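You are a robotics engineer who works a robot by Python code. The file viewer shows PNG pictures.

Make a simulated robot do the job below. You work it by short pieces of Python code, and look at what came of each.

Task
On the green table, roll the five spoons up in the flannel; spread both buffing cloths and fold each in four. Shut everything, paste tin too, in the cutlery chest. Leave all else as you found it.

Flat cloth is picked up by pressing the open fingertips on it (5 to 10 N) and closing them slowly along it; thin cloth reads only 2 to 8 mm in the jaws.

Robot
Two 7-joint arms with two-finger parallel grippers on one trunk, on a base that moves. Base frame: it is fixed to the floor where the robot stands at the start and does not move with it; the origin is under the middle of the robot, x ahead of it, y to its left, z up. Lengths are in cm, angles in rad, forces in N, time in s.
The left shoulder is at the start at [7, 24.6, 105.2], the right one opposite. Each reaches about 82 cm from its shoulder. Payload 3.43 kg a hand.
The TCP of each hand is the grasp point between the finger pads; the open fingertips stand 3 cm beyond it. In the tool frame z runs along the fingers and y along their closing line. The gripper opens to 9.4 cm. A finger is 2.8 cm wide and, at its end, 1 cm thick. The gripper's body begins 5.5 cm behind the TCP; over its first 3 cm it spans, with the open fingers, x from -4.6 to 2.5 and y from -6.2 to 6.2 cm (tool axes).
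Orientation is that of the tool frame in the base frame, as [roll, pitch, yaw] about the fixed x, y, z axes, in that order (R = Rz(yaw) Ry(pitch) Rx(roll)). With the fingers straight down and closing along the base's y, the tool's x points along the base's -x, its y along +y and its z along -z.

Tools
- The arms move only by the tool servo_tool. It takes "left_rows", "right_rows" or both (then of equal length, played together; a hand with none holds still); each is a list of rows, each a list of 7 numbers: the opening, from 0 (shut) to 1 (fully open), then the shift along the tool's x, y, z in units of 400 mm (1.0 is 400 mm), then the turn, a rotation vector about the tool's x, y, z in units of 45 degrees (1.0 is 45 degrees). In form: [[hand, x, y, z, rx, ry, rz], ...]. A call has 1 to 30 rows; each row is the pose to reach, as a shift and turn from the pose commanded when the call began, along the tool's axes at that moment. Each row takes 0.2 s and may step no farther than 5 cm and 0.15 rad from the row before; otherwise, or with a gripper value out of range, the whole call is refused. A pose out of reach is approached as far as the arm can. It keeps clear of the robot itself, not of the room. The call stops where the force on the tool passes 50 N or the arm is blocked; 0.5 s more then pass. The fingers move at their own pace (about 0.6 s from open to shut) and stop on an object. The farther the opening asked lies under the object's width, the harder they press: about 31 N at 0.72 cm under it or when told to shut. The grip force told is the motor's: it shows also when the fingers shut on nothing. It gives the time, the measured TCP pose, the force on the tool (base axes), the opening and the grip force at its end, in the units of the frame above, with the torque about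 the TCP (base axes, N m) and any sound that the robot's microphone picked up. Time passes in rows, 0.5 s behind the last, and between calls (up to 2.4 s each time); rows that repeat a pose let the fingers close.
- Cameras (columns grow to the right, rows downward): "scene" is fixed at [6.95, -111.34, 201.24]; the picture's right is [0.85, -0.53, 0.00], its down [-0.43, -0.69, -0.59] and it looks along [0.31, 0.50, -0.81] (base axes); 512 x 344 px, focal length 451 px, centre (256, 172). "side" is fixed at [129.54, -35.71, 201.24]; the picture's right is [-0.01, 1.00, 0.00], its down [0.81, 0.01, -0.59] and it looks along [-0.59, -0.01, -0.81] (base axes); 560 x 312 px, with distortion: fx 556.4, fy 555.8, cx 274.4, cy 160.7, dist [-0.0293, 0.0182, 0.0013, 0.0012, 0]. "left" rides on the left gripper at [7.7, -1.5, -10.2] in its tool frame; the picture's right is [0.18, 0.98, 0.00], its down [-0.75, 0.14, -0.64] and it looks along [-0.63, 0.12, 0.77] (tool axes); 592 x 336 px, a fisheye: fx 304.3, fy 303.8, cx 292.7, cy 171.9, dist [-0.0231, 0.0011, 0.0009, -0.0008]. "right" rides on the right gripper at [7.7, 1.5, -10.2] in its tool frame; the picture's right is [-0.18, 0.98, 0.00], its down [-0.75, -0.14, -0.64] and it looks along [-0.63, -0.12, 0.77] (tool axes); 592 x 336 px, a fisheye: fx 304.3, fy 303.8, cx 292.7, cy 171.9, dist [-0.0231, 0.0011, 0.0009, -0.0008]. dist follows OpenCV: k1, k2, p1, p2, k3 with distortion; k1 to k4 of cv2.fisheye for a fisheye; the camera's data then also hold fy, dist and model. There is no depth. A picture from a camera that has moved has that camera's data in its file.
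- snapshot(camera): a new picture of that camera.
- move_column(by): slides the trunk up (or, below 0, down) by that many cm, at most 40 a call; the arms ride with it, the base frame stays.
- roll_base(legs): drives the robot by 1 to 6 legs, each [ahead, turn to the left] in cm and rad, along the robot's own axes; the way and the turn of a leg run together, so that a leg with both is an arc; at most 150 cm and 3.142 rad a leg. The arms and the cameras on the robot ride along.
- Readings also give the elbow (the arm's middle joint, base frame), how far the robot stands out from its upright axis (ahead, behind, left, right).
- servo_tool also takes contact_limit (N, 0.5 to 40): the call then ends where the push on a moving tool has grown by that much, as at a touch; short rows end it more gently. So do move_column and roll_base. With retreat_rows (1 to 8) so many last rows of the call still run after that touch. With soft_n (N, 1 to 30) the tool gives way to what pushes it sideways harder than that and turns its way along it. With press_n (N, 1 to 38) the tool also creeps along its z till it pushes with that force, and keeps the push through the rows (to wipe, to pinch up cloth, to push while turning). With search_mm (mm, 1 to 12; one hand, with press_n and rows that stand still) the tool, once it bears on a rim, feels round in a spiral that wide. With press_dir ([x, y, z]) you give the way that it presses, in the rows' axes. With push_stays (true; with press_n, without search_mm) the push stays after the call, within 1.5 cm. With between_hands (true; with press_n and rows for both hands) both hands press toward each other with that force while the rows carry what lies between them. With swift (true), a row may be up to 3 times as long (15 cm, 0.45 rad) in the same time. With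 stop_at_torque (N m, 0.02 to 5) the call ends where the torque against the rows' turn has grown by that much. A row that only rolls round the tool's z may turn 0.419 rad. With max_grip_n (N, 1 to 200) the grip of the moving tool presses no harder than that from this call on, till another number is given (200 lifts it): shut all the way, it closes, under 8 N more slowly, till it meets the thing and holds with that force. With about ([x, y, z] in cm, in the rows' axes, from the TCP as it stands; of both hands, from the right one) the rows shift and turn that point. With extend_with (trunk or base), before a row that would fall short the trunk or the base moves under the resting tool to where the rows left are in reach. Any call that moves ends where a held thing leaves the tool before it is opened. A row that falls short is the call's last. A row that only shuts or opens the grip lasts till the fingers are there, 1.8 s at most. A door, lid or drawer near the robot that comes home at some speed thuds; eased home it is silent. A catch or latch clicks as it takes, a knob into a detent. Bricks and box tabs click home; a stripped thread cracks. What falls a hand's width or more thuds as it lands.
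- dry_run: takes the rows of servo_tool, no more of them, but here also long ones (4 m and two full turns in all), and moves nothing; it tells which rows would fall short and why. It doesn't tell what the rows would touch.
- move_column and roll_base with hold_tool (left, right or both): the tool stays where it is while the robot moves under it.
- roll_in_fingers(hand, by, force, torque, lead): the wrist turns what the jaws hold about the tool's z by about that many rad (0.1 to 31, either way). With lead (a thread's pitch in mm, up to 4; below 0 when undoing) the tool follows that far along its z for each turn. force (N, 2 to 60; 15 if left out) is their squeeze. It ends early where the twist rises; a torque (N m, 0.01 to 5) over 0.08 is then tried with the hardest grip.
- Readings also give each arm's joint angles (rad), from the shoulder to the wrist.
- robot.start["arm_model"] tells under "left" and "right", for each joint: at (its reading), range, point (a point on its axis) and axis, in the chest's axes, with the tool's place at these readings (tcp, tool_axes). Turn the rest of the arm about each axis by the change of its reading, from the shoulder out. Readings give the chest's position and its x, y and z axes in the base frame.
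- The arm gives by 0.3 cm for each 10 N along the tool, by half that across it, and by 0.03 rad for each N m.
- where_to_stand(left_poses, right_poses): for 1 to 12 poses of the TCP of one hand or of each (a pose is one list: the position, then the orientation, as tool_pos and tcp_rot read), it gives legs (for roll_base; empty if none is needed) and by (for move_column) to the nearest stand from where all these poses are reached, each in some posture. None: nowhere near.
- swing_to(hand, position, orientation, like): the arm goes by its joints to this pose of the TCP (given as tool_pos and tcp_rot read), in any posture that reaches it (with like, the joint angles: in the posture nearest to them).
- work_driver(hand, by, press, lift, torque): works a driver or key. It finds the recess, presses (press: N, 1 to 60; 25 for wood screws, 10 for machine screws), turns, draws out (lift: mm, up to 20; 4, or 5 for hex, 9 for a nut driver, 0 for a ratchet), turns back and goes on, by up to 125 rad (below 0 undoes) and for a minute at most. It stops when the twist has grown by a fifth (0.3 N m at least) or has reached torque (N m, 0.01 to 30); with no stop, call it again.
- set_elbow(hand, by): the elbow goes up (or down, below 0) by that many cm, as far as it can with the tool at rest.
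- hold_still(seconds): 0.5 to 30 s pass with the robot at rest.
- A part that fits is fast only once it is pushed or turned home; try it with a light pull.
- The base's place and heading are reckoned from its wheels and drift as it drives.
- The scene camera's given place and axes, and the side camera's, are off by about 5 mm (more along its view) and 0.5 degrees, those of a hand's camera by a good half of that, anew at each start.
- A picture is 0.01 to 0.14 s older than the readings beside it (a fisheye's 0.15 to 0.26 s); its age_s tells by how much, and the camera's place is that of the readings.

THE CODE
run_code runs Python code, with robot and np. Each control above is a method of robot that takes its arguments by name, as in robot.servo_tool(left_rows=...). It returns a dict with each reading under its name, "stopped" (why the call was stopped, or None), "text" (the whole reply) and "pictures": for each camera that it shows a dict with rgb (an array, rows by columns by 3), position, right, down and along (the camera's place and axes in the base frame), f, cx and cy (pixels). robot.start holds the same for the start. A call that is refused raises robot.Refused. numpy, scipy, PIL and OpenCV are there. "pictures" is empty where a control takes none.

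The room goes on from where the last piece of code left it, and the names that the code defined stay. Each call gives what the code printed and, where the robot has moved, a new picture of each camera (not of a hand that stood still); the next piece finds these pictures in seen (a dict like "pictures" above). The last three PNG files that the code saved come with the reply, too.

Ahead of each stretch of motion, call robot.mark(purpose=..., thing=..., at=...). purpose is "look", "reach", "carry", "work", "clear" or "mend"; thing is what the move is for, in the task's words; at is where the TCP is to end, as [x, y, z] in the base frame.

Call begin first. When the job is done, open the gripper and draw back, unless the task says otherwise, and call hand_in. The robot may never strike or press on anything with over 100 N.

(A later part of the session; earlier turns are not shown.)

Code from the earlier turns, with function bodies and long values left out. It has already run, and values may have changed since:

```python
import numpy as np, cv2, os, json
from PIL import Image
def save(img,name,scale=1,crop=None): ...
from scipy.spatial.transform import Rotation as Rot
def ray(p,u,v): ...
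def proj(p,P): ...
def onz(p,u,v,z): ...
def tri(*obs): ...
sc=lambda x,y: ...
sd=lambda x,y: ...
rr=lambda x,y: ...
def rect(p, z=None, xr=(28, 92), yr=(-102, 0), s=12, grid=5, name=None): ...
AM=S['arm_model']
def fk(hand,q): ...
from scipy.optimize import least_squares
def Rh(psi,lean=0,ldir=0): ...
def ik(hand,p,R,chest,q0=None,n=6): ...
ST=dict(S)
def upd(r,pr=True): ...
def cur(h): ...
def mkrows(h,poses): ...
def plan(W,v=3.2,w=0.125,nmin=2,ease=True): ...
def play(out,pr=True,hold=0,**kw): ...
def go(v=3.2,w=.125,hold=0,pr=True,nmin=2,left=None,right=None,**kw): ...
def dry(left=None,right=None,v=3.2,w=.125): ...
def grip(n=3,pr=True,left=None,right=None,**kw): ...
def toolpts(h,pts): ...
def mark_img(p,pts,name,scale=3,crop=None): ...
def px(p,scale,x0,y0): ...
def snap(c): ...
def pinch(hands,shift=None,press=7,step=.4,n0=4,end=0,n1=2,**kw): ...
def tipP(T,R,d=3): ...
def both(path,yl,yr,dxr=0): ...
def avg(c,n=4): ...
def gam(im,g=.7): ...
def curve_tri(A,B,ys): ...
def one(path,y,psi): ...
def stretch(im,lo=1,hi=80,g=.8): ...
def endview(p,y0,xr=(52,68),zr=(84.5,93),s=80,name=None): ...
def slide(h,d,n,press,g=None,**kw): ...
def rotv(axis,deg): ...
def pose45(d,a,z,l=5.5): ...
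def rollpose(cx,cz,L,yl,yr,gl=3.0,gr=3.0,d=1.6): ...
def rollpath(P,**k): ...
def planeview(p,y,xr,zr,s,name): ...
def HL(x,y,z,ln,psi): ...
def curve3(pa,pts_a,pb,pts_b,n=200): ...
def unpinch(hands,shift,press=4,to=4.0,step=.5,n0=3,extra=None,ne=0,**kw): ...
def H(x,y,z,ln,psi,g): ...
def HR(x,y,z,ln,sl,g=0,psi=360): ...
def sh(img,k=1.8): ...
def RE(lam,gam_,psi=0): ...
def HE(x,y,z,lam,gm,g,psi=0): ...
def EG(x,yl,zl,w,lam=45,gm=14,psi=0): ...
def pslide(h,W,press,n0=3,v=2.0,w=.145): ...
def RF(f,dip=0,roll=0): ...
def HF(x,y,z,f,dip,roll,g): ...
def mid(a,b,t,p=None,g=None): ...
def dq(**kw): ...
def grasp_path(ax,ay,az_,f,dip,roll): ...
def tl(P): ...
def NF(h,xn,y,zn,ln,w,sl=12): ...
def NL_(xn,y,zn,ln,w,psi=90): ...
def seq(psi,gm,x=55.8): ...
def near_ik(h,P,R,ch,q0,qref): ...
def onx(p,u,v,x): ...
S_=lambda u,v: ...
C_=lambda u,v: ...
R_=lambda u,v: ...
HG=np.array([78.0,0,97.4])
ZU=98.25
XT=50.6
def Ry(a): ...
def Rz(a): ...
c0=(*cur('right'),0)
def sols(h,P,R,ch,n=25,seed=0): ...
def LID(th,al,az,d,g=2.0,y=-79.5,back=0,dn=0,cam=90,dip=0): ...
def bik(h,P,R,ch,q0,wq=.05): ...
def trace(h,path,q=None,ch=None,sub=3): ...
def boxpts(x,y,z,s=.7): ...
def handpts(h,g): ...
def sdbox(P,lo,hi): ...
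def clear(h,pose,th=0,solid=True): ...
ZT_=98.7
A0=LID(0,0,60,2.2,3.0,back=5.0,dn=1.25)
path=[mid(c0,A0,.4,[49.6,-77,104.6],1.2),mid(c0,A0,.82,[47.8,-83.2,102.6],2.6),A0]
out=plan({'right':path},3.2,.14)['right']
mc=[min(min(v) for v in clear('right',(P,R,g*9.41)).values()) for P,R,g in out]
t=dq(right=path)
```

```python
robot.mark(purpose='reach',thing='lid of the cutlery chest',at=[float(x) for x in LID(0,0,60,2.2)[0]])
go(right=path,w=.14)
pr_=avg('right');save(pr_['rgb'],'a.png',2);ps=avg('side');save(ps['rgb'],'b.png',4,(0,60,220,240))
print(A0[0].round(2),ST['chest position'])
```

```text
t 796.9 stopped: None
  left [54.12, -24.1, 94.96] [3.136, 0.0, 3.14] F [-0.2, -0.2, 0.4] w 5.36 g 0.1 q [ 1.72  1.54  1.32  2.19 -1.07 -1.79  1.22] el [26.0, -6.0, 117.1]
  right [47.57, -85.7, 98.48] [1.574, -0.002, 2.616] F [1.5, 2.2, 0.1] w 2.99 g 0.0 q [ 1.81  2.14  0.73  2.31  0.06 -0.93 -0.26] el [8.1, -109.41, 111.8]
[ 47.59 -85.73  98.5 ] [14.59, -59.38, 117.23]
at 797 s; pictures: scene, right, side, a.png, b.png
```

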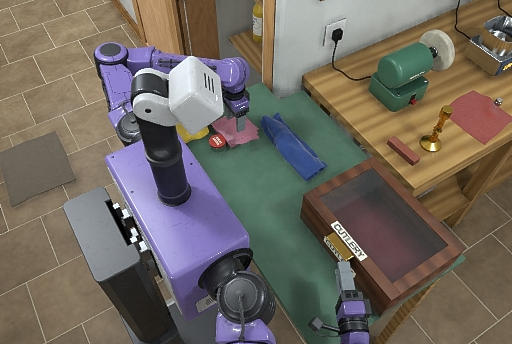

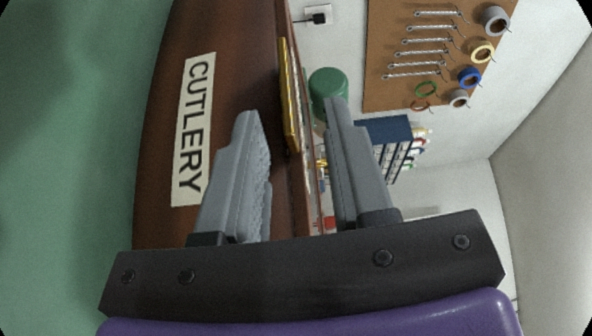

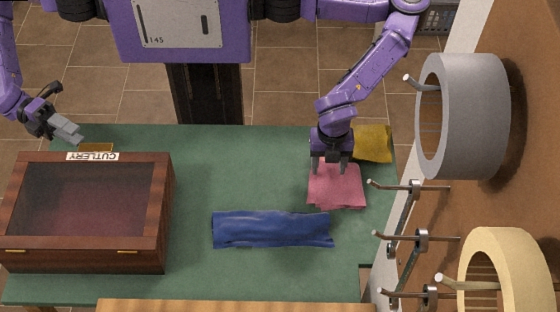

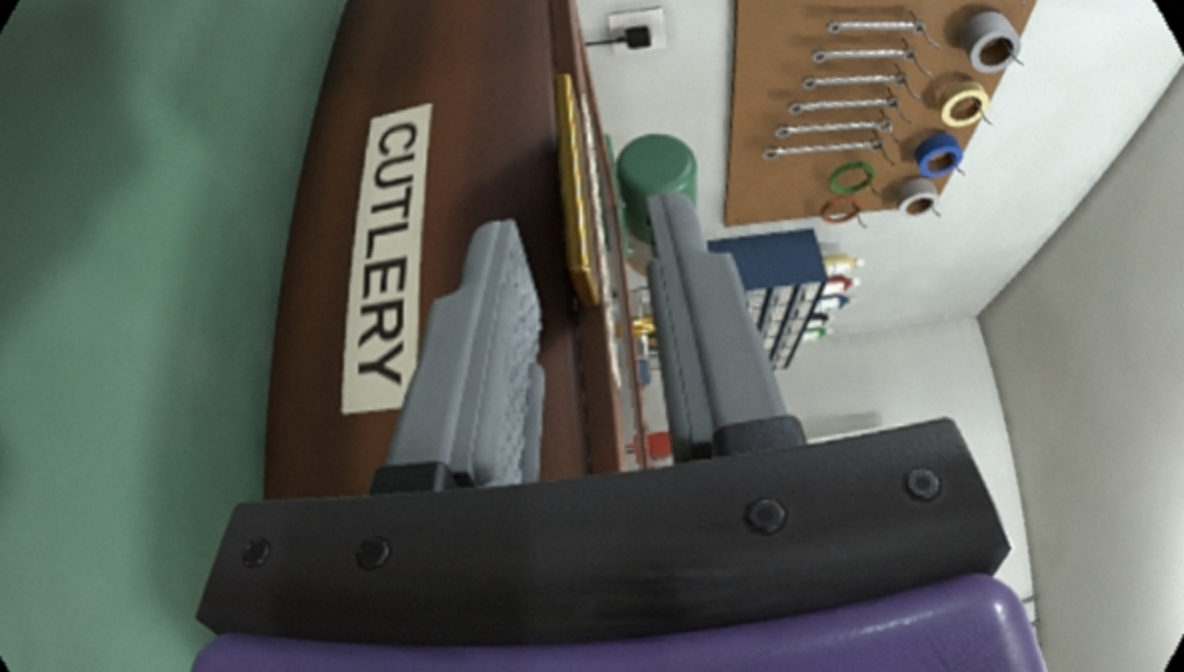

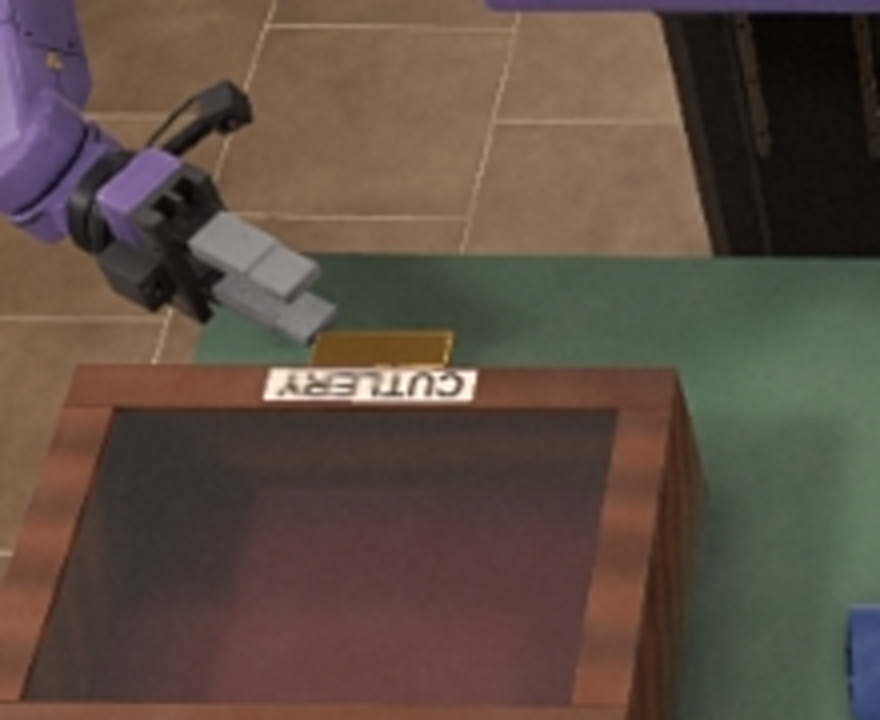

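```python
for u,v in[(571,266),(584,266),(557,76),(569,75)]: print(onx(pr_,u/2-.25,v/2-.25,50.6).round(2))
for u,v in[(585,305),(600,302),(590,476),(621,470)]: print(onx(pr_,u/2-.25,v/2-.25,53.2).round(2))
print(tri((pr_,584/2-.25,266/2-.25),(ps,320/4-.375,60+331/4-.375)),tri((pr_,569/2-.25,75/2-.25),(ps,453/4-.375,60+332/4-.375)),tri((pr_,600/2-.25,302/2-.25),(ps,310/4-.375,60+365/4-.375)))
save(sh(pr_['rgb']),'a.png',5,(240,20,360,200))
```

```text
[ 50.6  -82.68  97.85]
[ 50.6  -82.75  98.21]
[ 50.6  -75.13  97.95]
[ 50.6  -75.2   98.37]
[ 53.2  -82.76  97.81]
[ 53.2  -82.73  98.29]
[ 53.2  -88.14  97.46]
[ 53.2  -88.07  98.38]
(array([ 50.32, -82.79,  98.24]), [0.09, 0.09]) (array([ 50.59, -74.89,  98.41]), [0.23, 0.23]) (array([ 52.87, -82.79,  98.31]), [0.08, 0.08])
at 797 s; pictures: a.png
```

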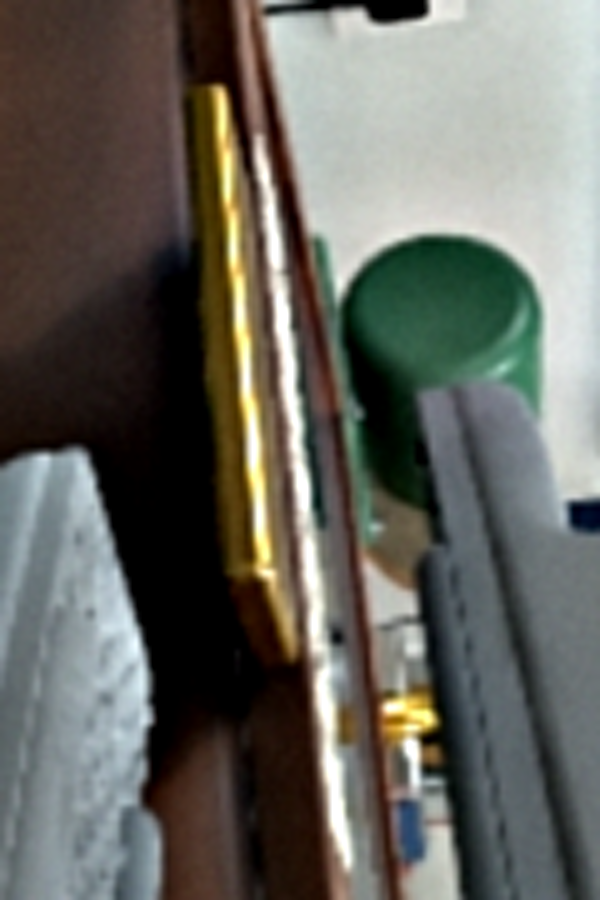

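```python
ZU=97.85;ZT_=98.32;XT=50.45;HG=np.array([77.9,0,97.45])
W=[LID(0,0,60,2.0,2.4,dn=.7),LID(1.5,1,60,2.0,2.0),LID(5,4,61,2.0,2.0)]
arc=[LID(*a) for a in[(12,9,62,2.0),(20,15,63,2.0),(30,22,61,1.95),(40,30,56,1.9),(50,36,48,1.85),(60,42,39,1.8),(70,47,29,1.75)]]
arc2=[LID(*a) for a in[(80,52,19,1.7),(90,57,10,1.65),(100,61,4,1.6),(110,63,0,1.55)]]
t=dq(right=W+arc);print(t);print(dq(right=W+arc+arc2[:3]))
if 'every row is in reach' in t:
    robot.mark(purpose='work',thing='lid of the cutlery chest',at=[float(x) for x in arc2[2][0]])
    r=go(right=W,v=1.2,contact_limit=14)
    print(r['text'][:700])
    pr_=avg('right');save(pr_['rgb'],'a.png',2)
```

```text
every row is in reach
every row is in reach
t 800.7 stopped: None
  left [54.15, -24.11, 94.96] [3.136, 0.0, 3.14] F [-0.3, -0.1, 0.1] w 5.36 g 0.0 q [ 1.72  1.54  1.32  2.19 -1.07 -1.79  1.22] el [26.1, -6.0, 117.1]
  right [49.96, -81.48, 101.24] [1.599, -0.061, 2.635] F [1.1, 2.2, -3.5] w 2.05 g 1.1 q [ 1.85  2.01  0.76  2.4   0.04 -0.71 -0.21] el [11.6, -111.1, 112.3]
t: 800.7
left_tool_pos: [54.15, -24.11, 94.96]
left_tcp_rot: [3.136, 0.0, 3.14]
left_contact_force: [-0.3, -0.1, 0.1]
left_wrist_torque: [0.0, -0.05, 0.0]
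left_gripper_width: 5.36
left_grip_force: 0.0
left_joint angles: [1.717, 1.536, 1.319, 2.189, -1.073, -1.792, 1.222]
left_elbow: [26.1, -6.0, 117.1]
right_tool_pos: [49.96, -81.48, 101.24]
right_tcp_rot: [1.599, -0.061, 2.635]
right_contact_force: [1.1, 2.2, -3.5]
right_wrist_torque: [0.21, -0.1, -0.13]
right_gripper_width: 2.05
right_grip_force: 1.1
right_joint angles: [1.847, 2.009, 0.757, 2.4, 0.035, -0.709, -0.208]
right_elbow: [11.6, -111.1, 112.3]
right joints allow a turn about the tool's z of: [3.665, -3.491]
trunk travel left (dow
at 801 s; pictures: scene, right, side, a.png
```

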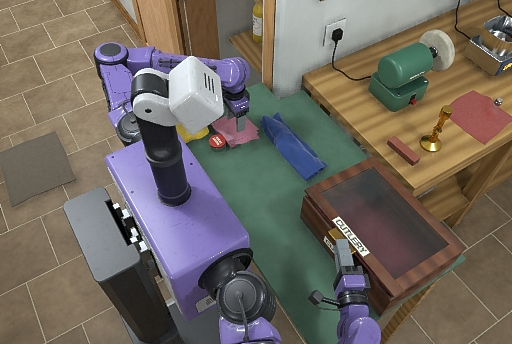

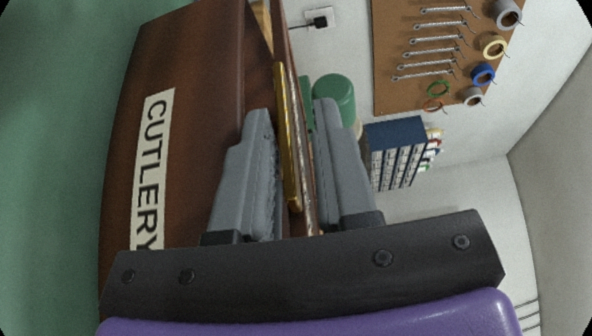

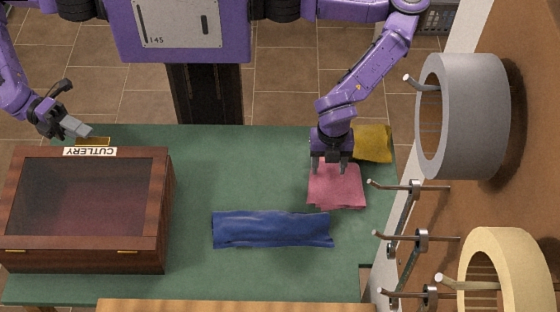

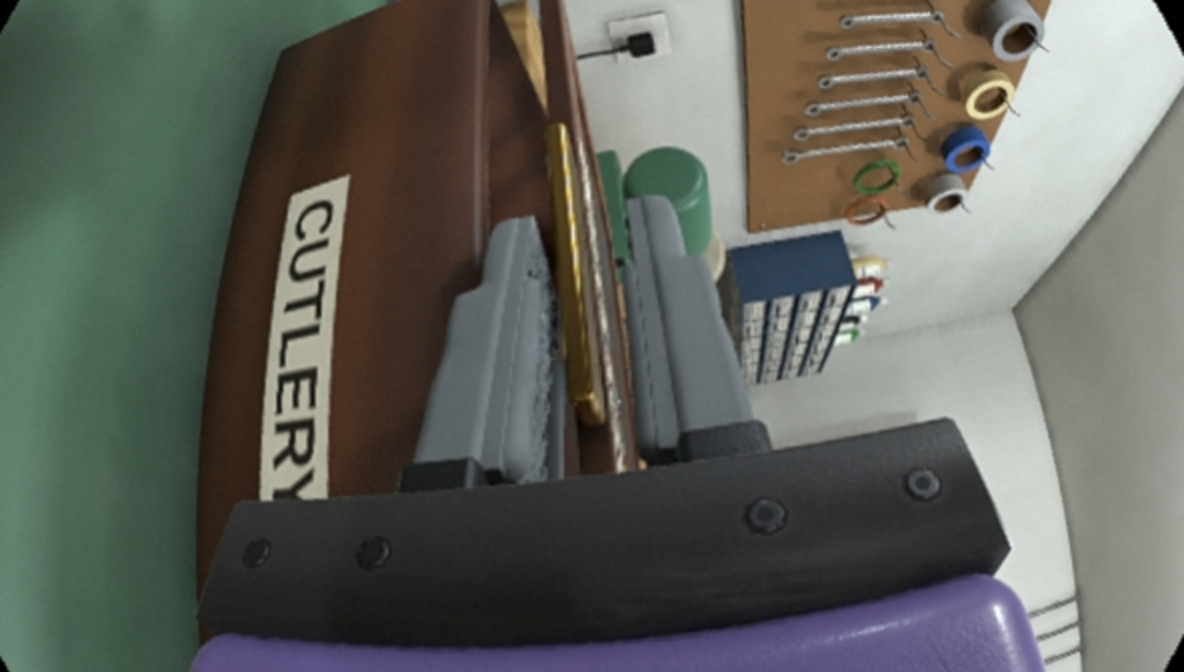

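```python
t=dq(right=arc,v=2.0,w=.1);print(t)
if 'every row is in reach' in t:
    r=go(right=arc,v=2.0,w=.1)
    print(arc[-1][0].round(2))
    pr_=avg('right');save(pr_['rgb'],'a.png',2);ps=avg('side');save(ps['rgb'],'b.png',3,(0,60,300,312))
```

```text
every row is in reach
t 804.9 stopped: None
  left [54.12, -24.09, 94.95] [3.136, 0.0, 3.14] F [-0.6, 0.0, -0.1] w 5.36 g 0.0 q [ 1.72  1.54  1.32  2.19 -1.07 -1.79  1.22] el [26.1, -6.0, 117.1]
  right [67.92, -79.65, 124.89] [2.325, -0.365, 1.936] F [0.1, 1.9, -1.0] w 2.02 g 0.6 q [ 1.74  1.13  1.96  1.92 -1.03 -1.4   2.62] el [35.4, -109.3, 120.9]
[ 67.96 -79.73 124.83]
at 805 s; pictures: scene, right, side, a.png, b.png
```

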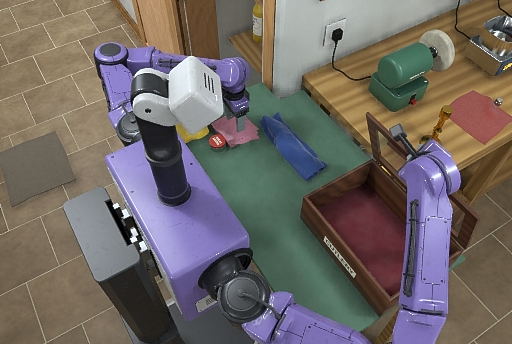

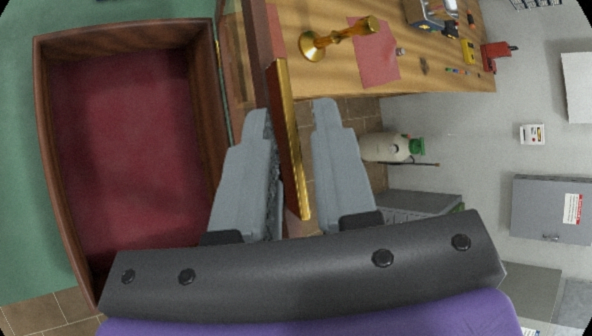

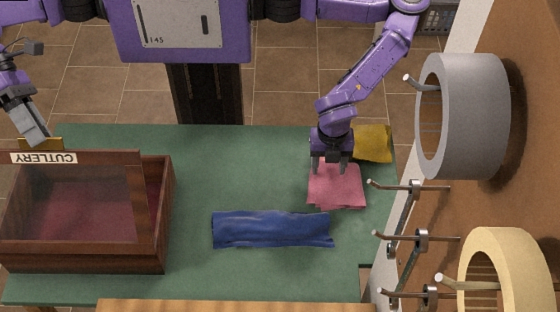

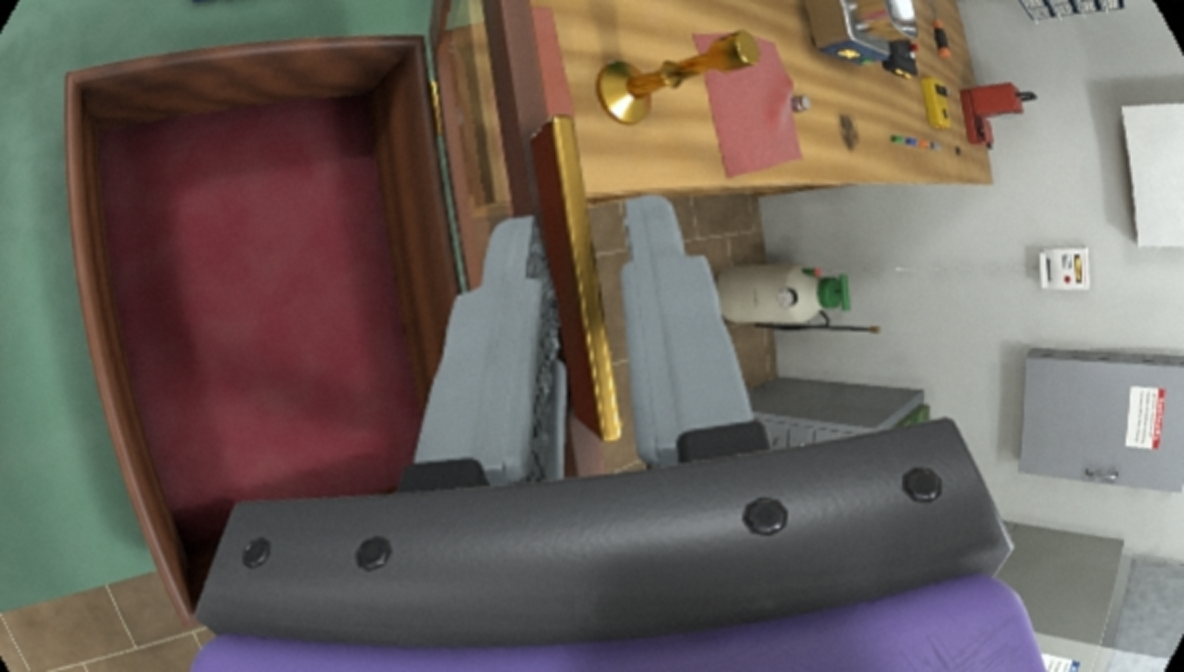

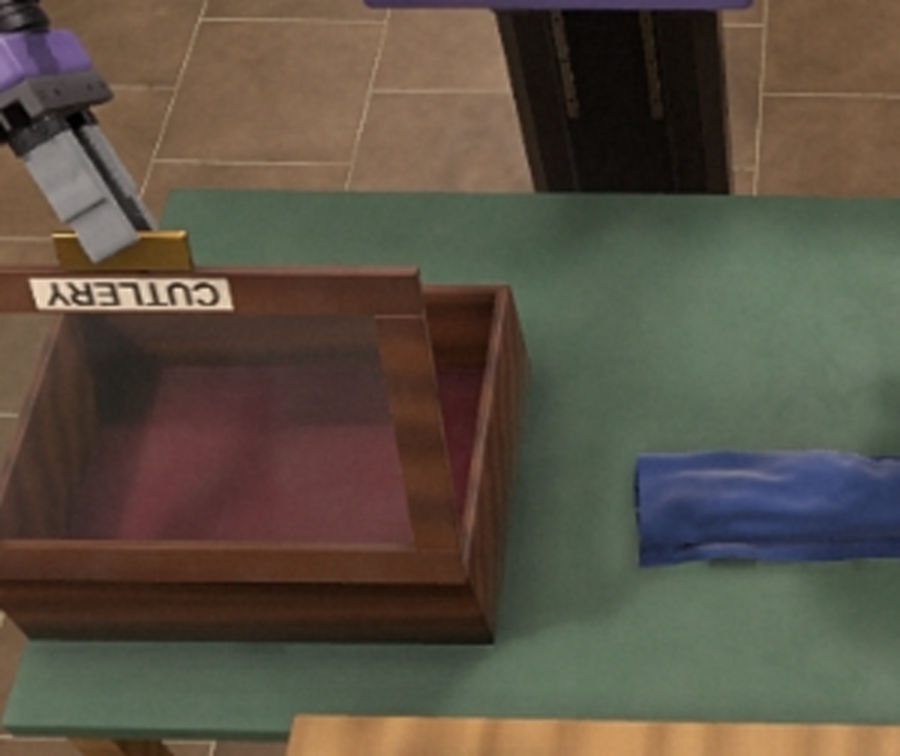

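```python
pr70=pr_;ps70=ps;pc70=avg('scene')
W=arc2[:3]
r=go(right=W,v=1.6,w=.1,contact_limit=5)
print(W[-1][0].round(2))
pr_=avg('right');save(pr_['rgb'],'a.png',2);ps=avg('side');save(ps['rgb'],'b.png',3,(0,60,300,312));pc=avg('scene');save(pc['rgb'],'c.png',4,(280,100,512,344))
```

```text
t 811.3 stopped: None
  left [54.09, -24.07, 94.96] [3.136, 0.002, 3.14] F [-0.5, 0.1, 0.1] w 5.36 g 0.0 q [ 1.72  1.54  1.32  2.19 -1.07 -1.8   1.22] el [26.0, -6.0, 117.0]
  right [82.09, -78.34, 126.15] [2.639, -0.056, 1.6] F [-2.4, 0.8, 1.2] w 2.05 g 1.5 q [ 1.96  0.44  1.7   0.98 -1.04 -1.89  2.7 ] el [46.5, -93.9, 128.0]
[ 82.16 -78.31 126.03]
at 811 s; pictures: scene, right, side, a.png, b.png, c.png
```

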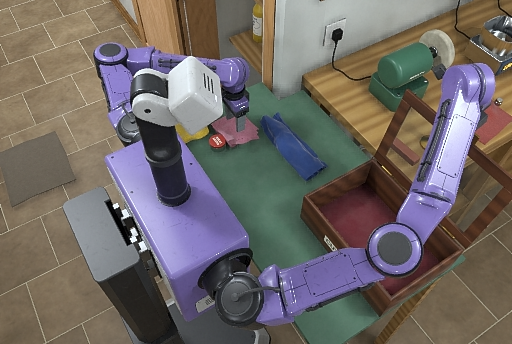

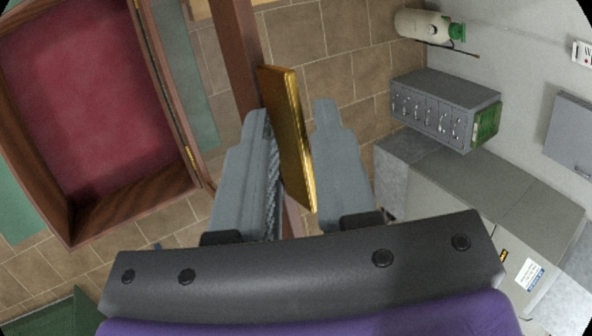

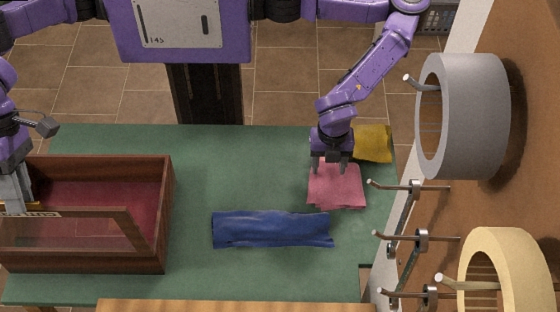

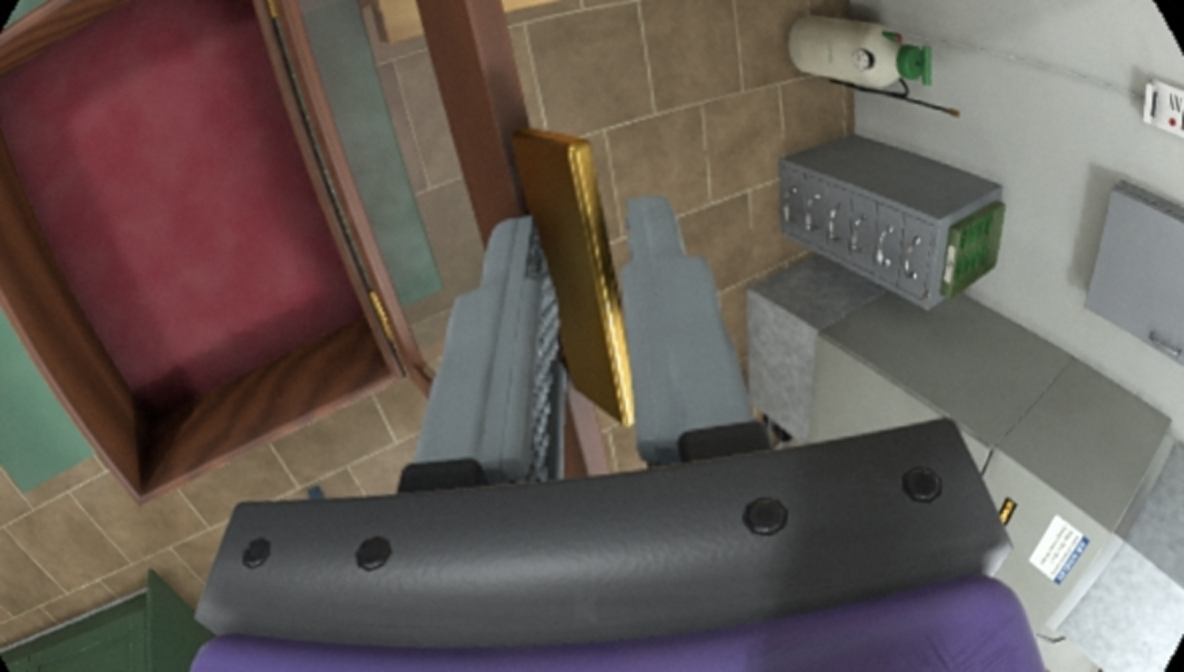

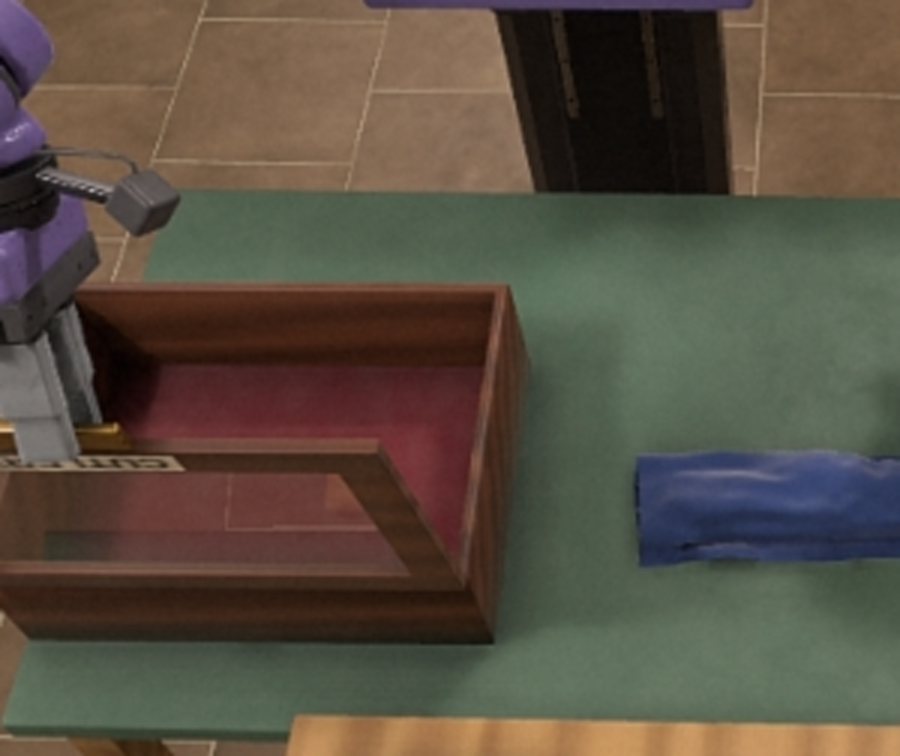

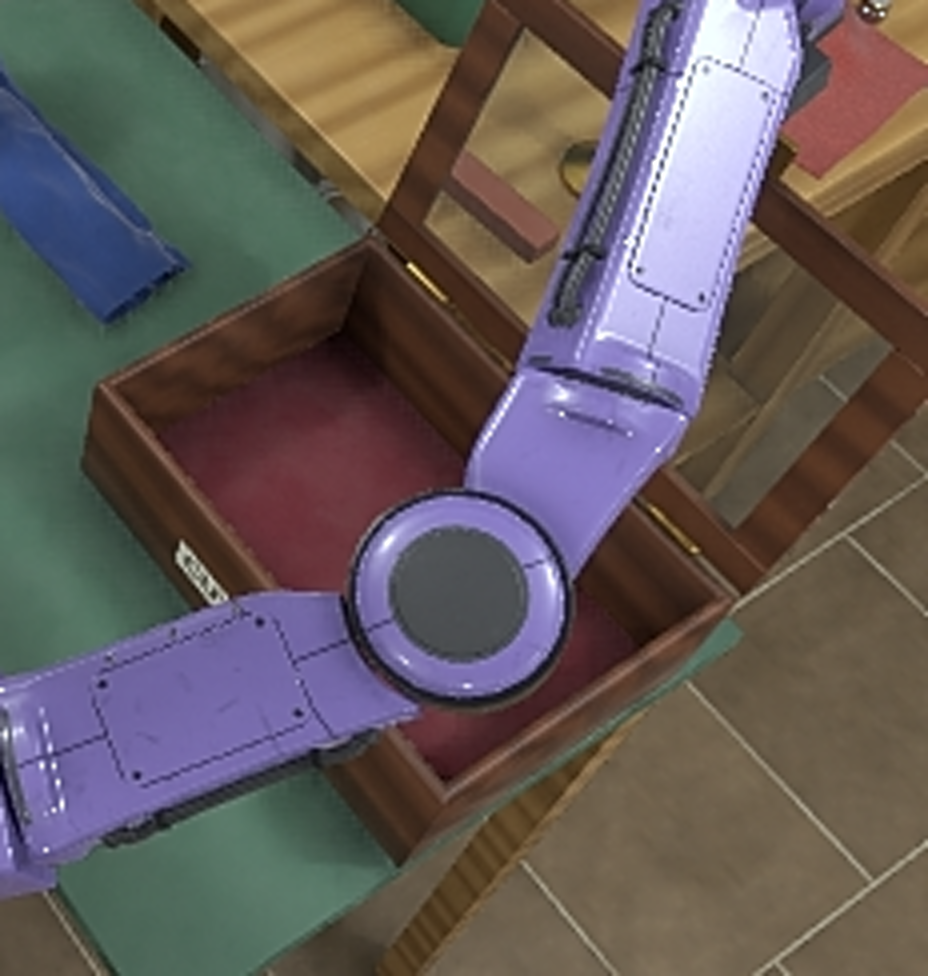

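```python
pr100=pr_;ps100=ps;pc100=pc
h2=lambda p,u,v:(p,u/2-.25,v/2-.25)
s3=lambda u,v:(ps100,u/3-.33,60+v/3-.33)
c4=lambda u,v:(pc100,280+u/4-.375,100+v/4-.375)
print('floor near-left',tri(h2(pr70,103,130),c4(163,430),s3(484,366)))
print('floor far-left',tri(h2(pr70,365,96),c4(343,331)))
print('floor near-right',tri(h2(pr100,133,397),s3(130,364)))
for z in(87,87.5):
    print(z,[onz(*h2(pr70,u,v),z).round(1) for u,v in[(103,130),(365,96)]],[onz(*h2(pr100,u,v),z).round(1) for u,v in[(133,397),(362,318)]],onz(*s3(300,364),z).round(1))
print('top',[onz(*h2(pr70,u,v),97.45).round(1) for u,v in[(80,82),(415,45),(67,72),(422,36),(192,620)]],[onz(*h2(pr100,u,v),97.45).round(1) for u,v in[(141,490),(141,502),(392,372),(403,375)]])
a=rect(pr70,87.2,(50,82),(-100,-56),14,5);b=rect(pr100,87.2,(50,82),(-100,-56),14,5);c=rect(pr70,97.45,(50,82),(-100,-56),14,5);d=rect(pr100,97.45,(50,82),(-100,-56),14,5)
Image.fromarray(np.vstack([np.hstack([a,b]),np.hstack([c,d])])).save('a.png')
rect(ps100,87.5,(32,80),(-64,-2),16,5,'b.png');rect(pc100,87.5,(32,80),(-64,-2),16,5,'c.png')
```

```text
floor near-left (array([ 56.58, -64.03,  92.36]), [1.26, 1.0, 0.68])
floor far-left (array([ 76.64, -62.76,  87.87]), [0.17, 0.17])
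floor near-right (array([ 54.9 , -92.36,  89.08]), [0.94, 0.94])
87 [array([ 54.7, -62.2,  87. ]), array([ 77. , -62.6,  87. ])] [array([ 53.5, -92.4,  87. ]), array([ 76.5, -95.4,  87. ])] [ 53.7 -80.1  87. ]
87.5 [array([ 54.7, -62.4,  87.5]), array([ 76.8, -62.8,  87.5])] [array([ 53.8, -92.2,  87.5]), array([ 76.6, -95.2,  87.5])] [ 54.  -80.   87.5]
top [array([ 54.4, -62.2,  97.4]), array([ 77.5, -62.3,  97.5]), array([ 53.5, -61.3,  97.4]), array([ 78.1, -61.6,  97.4]), array([ 53.9, -96. ,  97.4])] [array([ 54.2, -95.1,  97.4]), array([ 53.4, -96.1,  97.4]), array([ 77.3, -95.3,  97.4]), array([ 77.9, -96. ,  97.4])]
at 811 s; pictures: a.png, b.png, c.png
```

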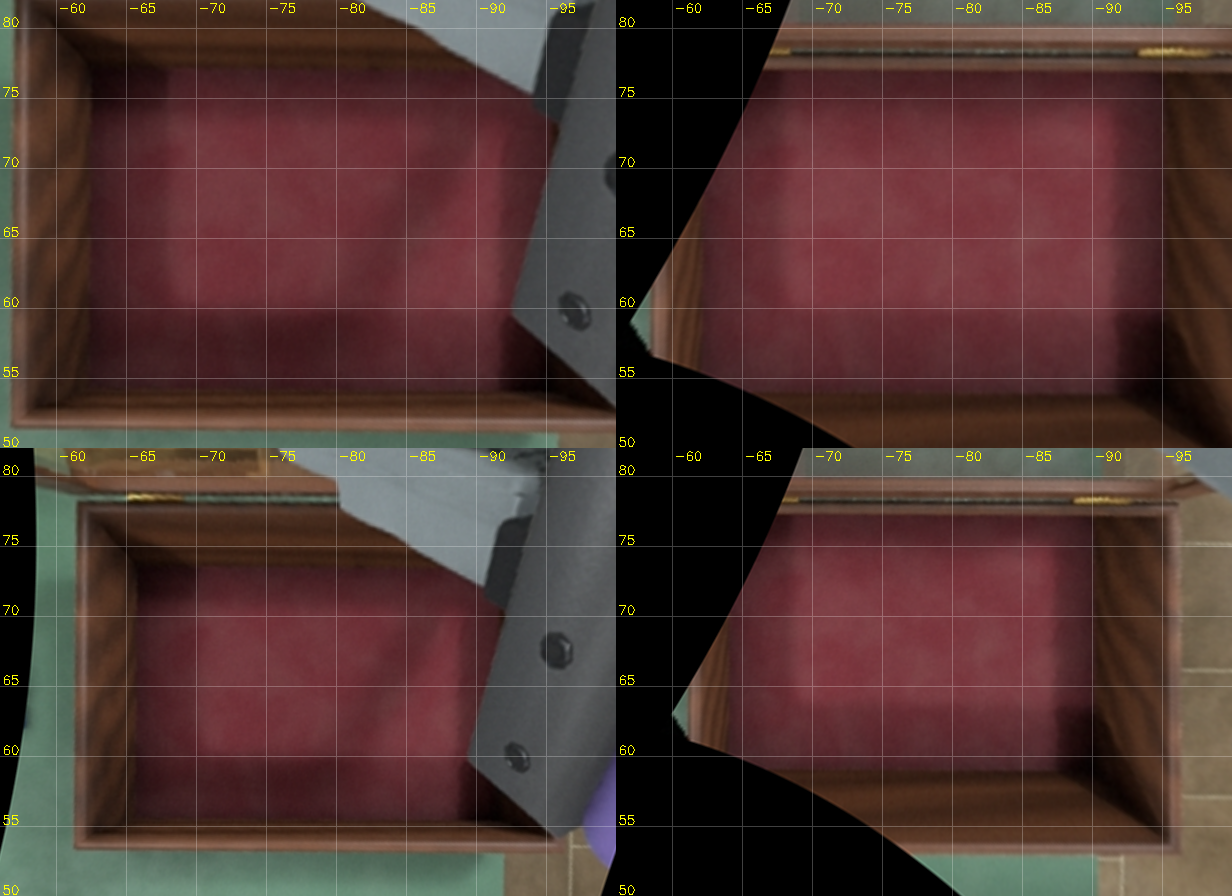

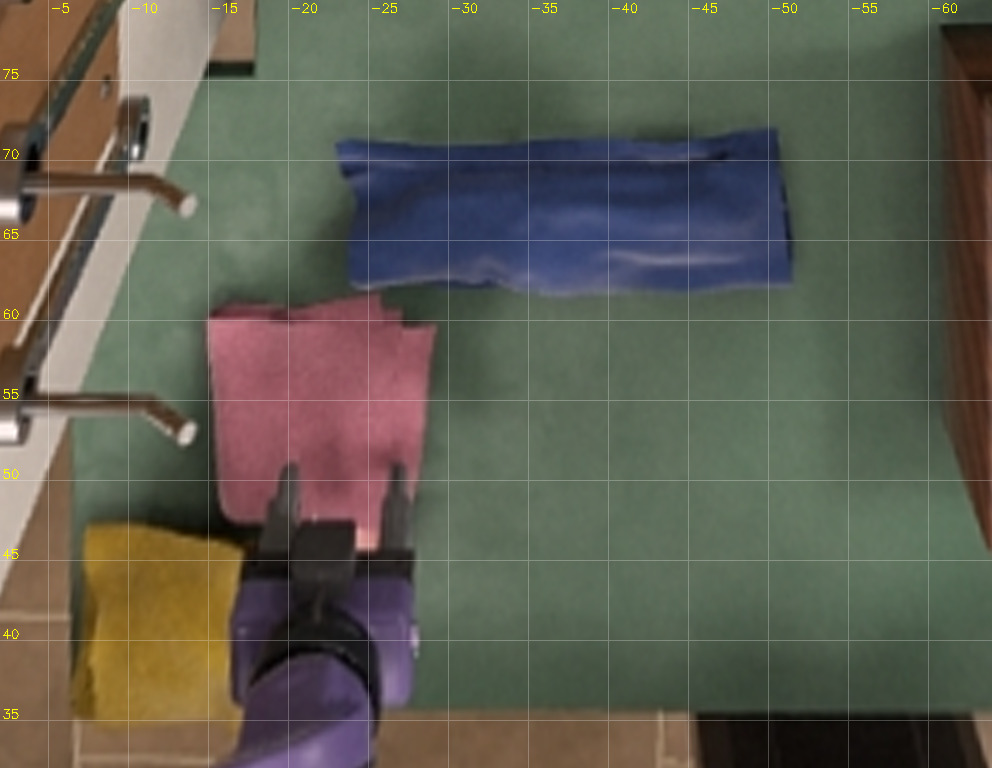

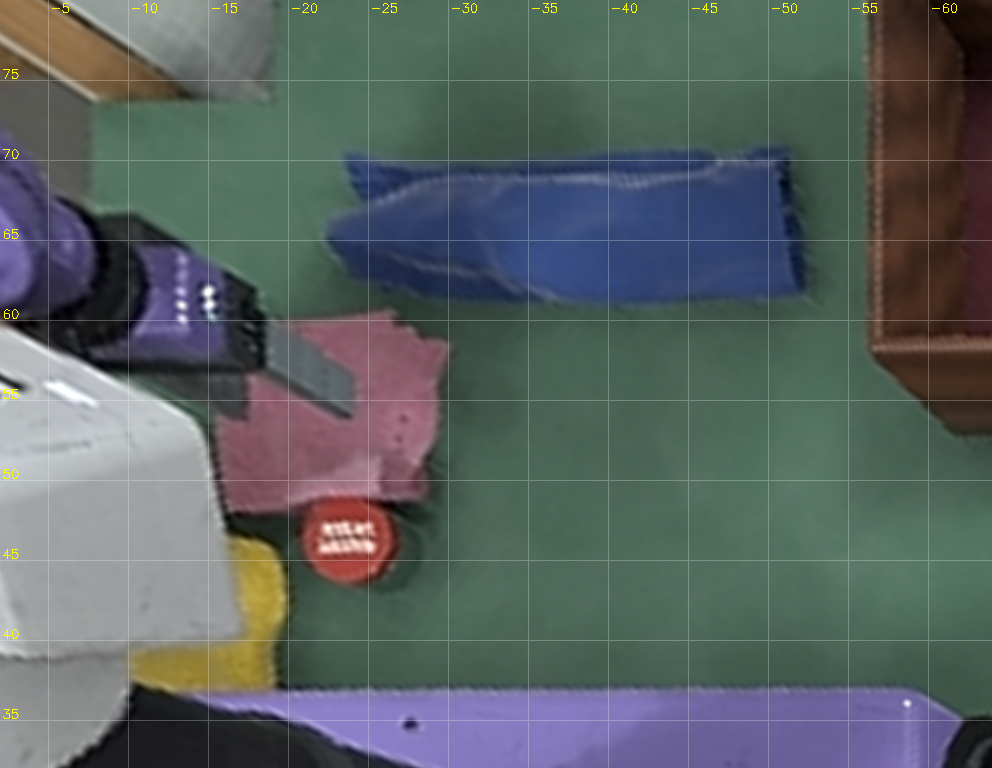

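```python
WALLS=[((53.2,-96.1,86),(54.1,-61.3,97.45)),((77.0,-96.1,86),(77.9,-61.3,97.45)),((53.2,-96.1,86),(77.9,-95.2,97.45)),((53.2,-62.2,86),(77.9,-61.3,97.45))]
def clear(h,pose,th=100,solid=False):
    P,R,g=pose;o={}
    for k,X in handpts(h,g).items():
        W=X@R.T+P;L=(W-HG)@Ry(th)+HG
        o[k]=(round(float(min(sdbox(W,*b).min() for b in WALLS)),1),round(float(sdbox(L,(53.1,-96.1,97.45),(77.9,-61.3,98.45)).min()),1),round(float(sdbox(L,(XT,-82.7,ZU),(53.1,-74.9,ZT_)).min()),1))
    return o
def mclear(h,out,th=100): return [min(min(v) for v in clear(h,(P,R,g*9.41),th).values()) for P,R,g in out]
Rw=[LID(100,61,4,1.6,2.2,back=3.5),H(76.5,-73,126,-20,125,3),H(70.5,-61,116,-8,190,5.5),H(67.5,-51,101,-2,250,8.5),H(67,-49.3,92.5,0,270,9.2)]
Lw=[H(54.6,-24.1,92.5,0,177,5.5),H(57,-24.3,93.5,0,160,6.2),H(61.5,-24.8,94,0,130,7.4),H(66,-25.2,93.3,0,100,8.4),H(67,-25.3,92.5,0,90,8.6)]
out=plan({'left':Lw,'right':Rw},3.6,.14);print(len(out['right']),mclear('right',out['right']))
print(dq(left=Lw,right=Rw,v=3.6,w=.14))
```

```text
26 [1.2, 2.6, 3.0, 3.4, 3.9, 4.8, 6.1, 6.1, 6.2, 6.5, 7.1, 7.8, 8.6, 8.7, 7.9, 7.1, 6.3, 6.5, 7.6, 8.6, 9.0, 8.2, 8.2, 9.1, 7.5, 6.2]
every row is in reach
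at 811 s; pictures: scene, side
```

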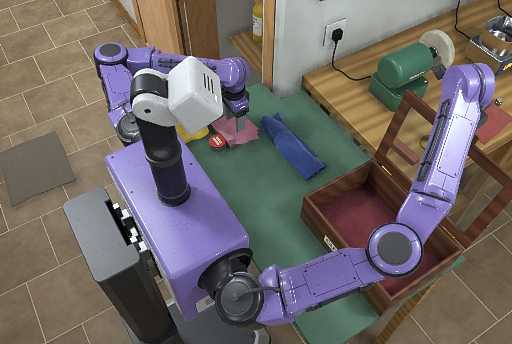

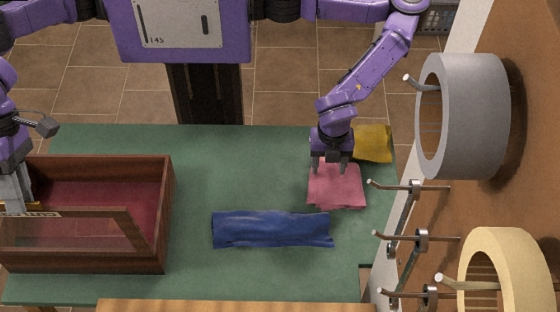

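```python
robot.mark(purpose='clear',thing='lid of the cutlery chest',at=[float(x) for x in Rw[0][0]])
go(right=Rw[:1],v=1.5)
p=snap('side');save(np.hstack([ps100['rgb'][140:290,:200],p['rgb'][140:290,:200]]),'c.png',3)
dif=np.abs(p['rgb'][200:260,90:170].astype(float)-ps100['rgb'][200:260,90:170]).mean();print('lid change',dif)
if dif<6:
    robot.mark(purpose='reach',thing='flannel roll with the spoons',at=[67,-49.3,89.45])
    go(left=Lw[1:],right=Rw[1:],v=3.6,w=.14)
    pl=avg('left');pr_=avg('right');save(pl['rgb'],'a.png',2);save(pr_['rgb'],'b.png',2)
```

```text
t 812.6 stopped: None
  left [54.13, -24.09, 94.95] [3.136, 0.0, 3.14] F [-0.6, 0.7, 0.8] w 5.36 g 0.2 q [ 1.72  1.54  1.32  2.19 -1.07 -1.79  1.22] el [26.09, -6.0, 117.1]
  right [80.67, -78.56, 128.98] [2.628, -0.059, 1.602] F [1.1, 1.0, 0.3] w 2.0 g 0.1 q [ 2.    0.45  1.74  1.   -1.   -1.96  2.75] el [45.9, -94.3, 129.1]
lid change 4.877152777777778
t 818.2 stopped: None
  left [66.99, -25.22, 95.49] [-3.14, 0.002, 1.569] F [-1.1, 0.6, -0.1] w 8.49 g 0.1 q [ 1.56  1.13  1.51  1.68 -1.01 -1.82 -0.44] el [37.1, -10.1, 116.8]
  right [66.87, -49.28, 95.62] [3.14, 0.0, -1.564] F [-0.2, 0.5, 0.1] w 9.2 g 0.1 q [ 1.25 -0.17  1.98  1.02 -1.3  -2.22  0.27] el [48.5, -76.9, 109.4]
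at 818 s; pictures: scene, right, left, side, c.png, a.png, b.png
```

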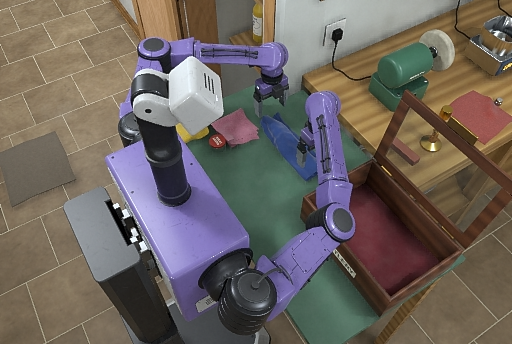

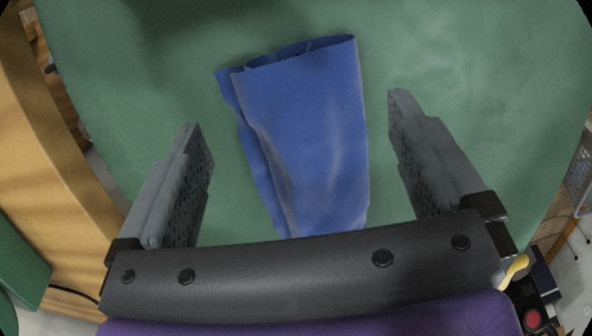

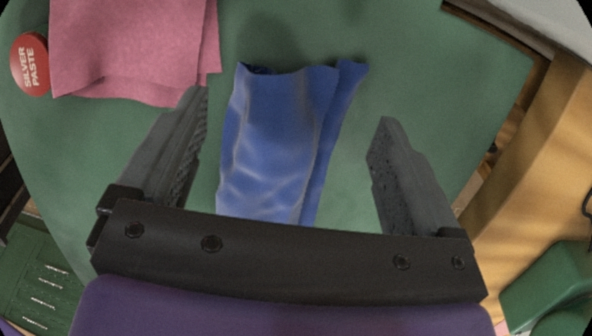

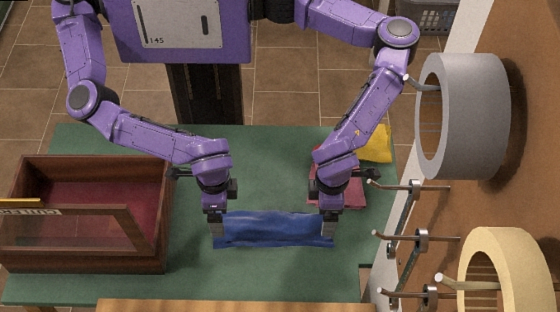

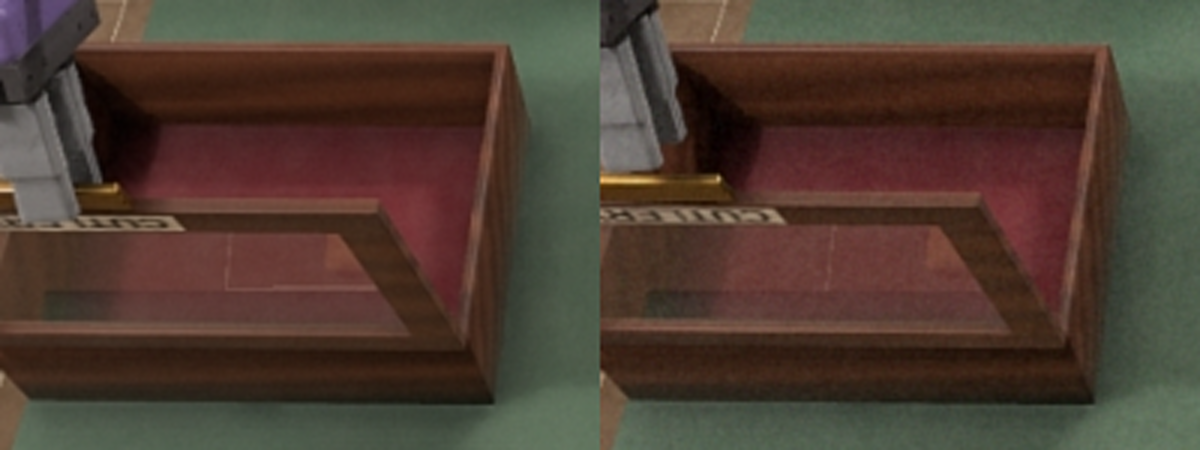

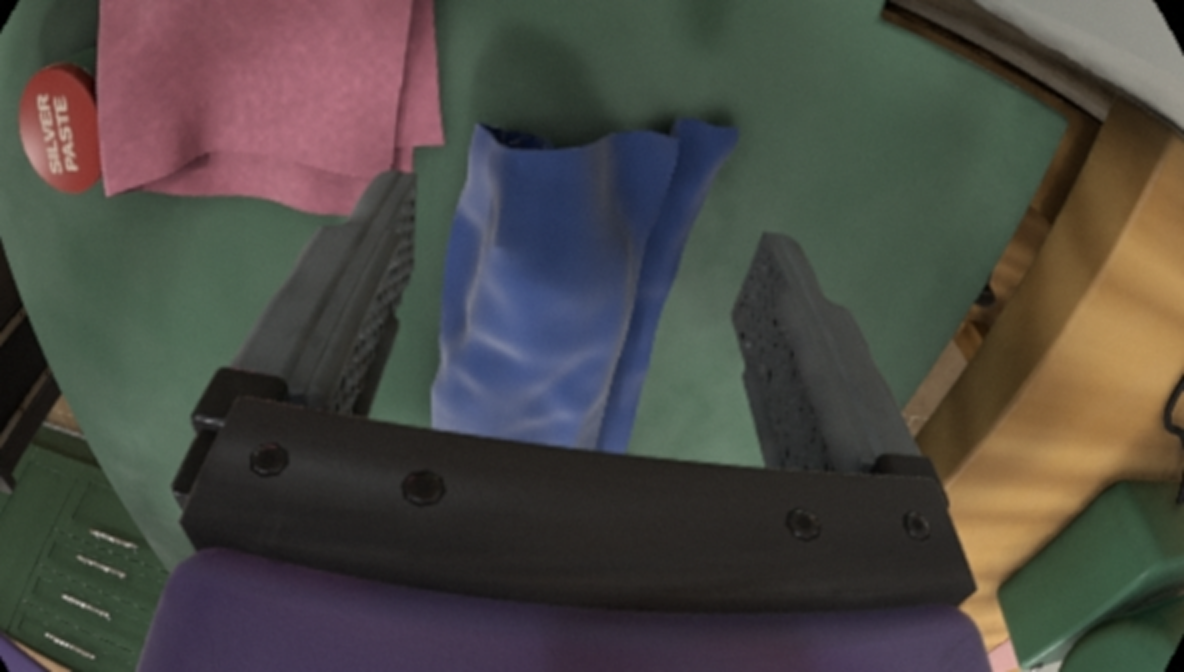

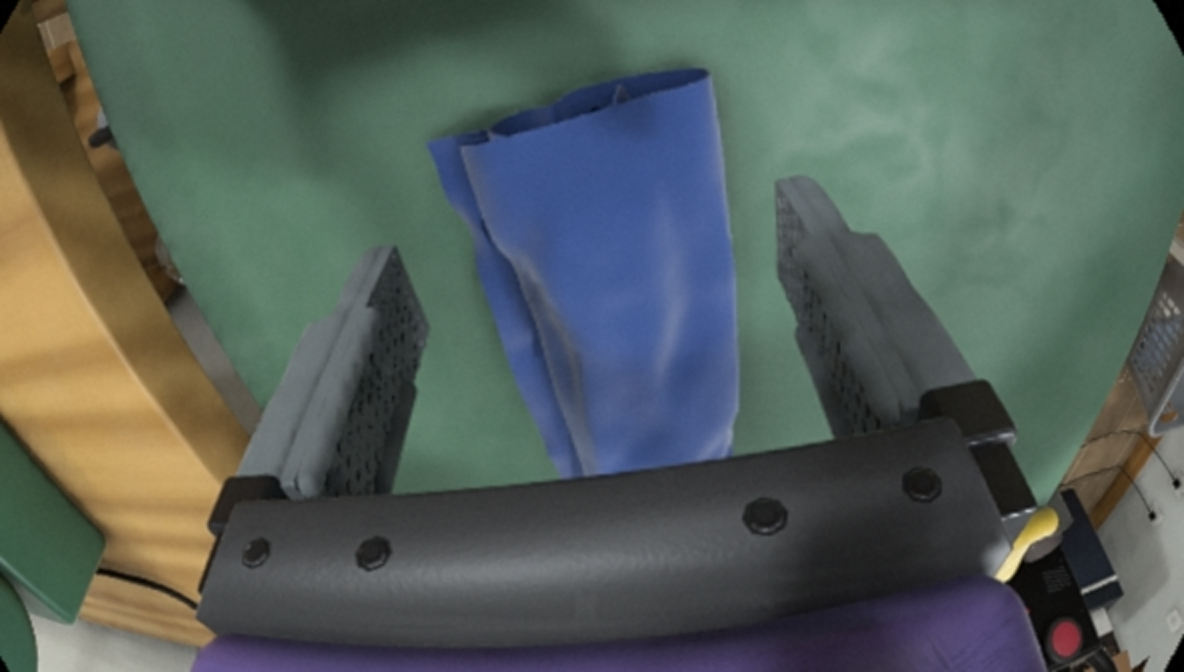

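```python
ps=avg('side');pc=avg('scene')
A=[rect(pl,z,(57,76),(-34,-18),28,2) for z in(86.4,88)];B=[rect(pr_,z,(57,76),(-56,-40),28,2) for z in(86.4,88)]
Image.fromarray(np.vstack([np.hstack([A[0],B[0]]),np.hstack([A[1],B[1]])])).save('a.png')
save(ps['rgb'],'b.png',6,(195,180,380,260));save(pc['rgb'],'c.png',6,(200,80,350,200))
```

```text
at 818 s; pictures: a.png, b.png, c.png
```

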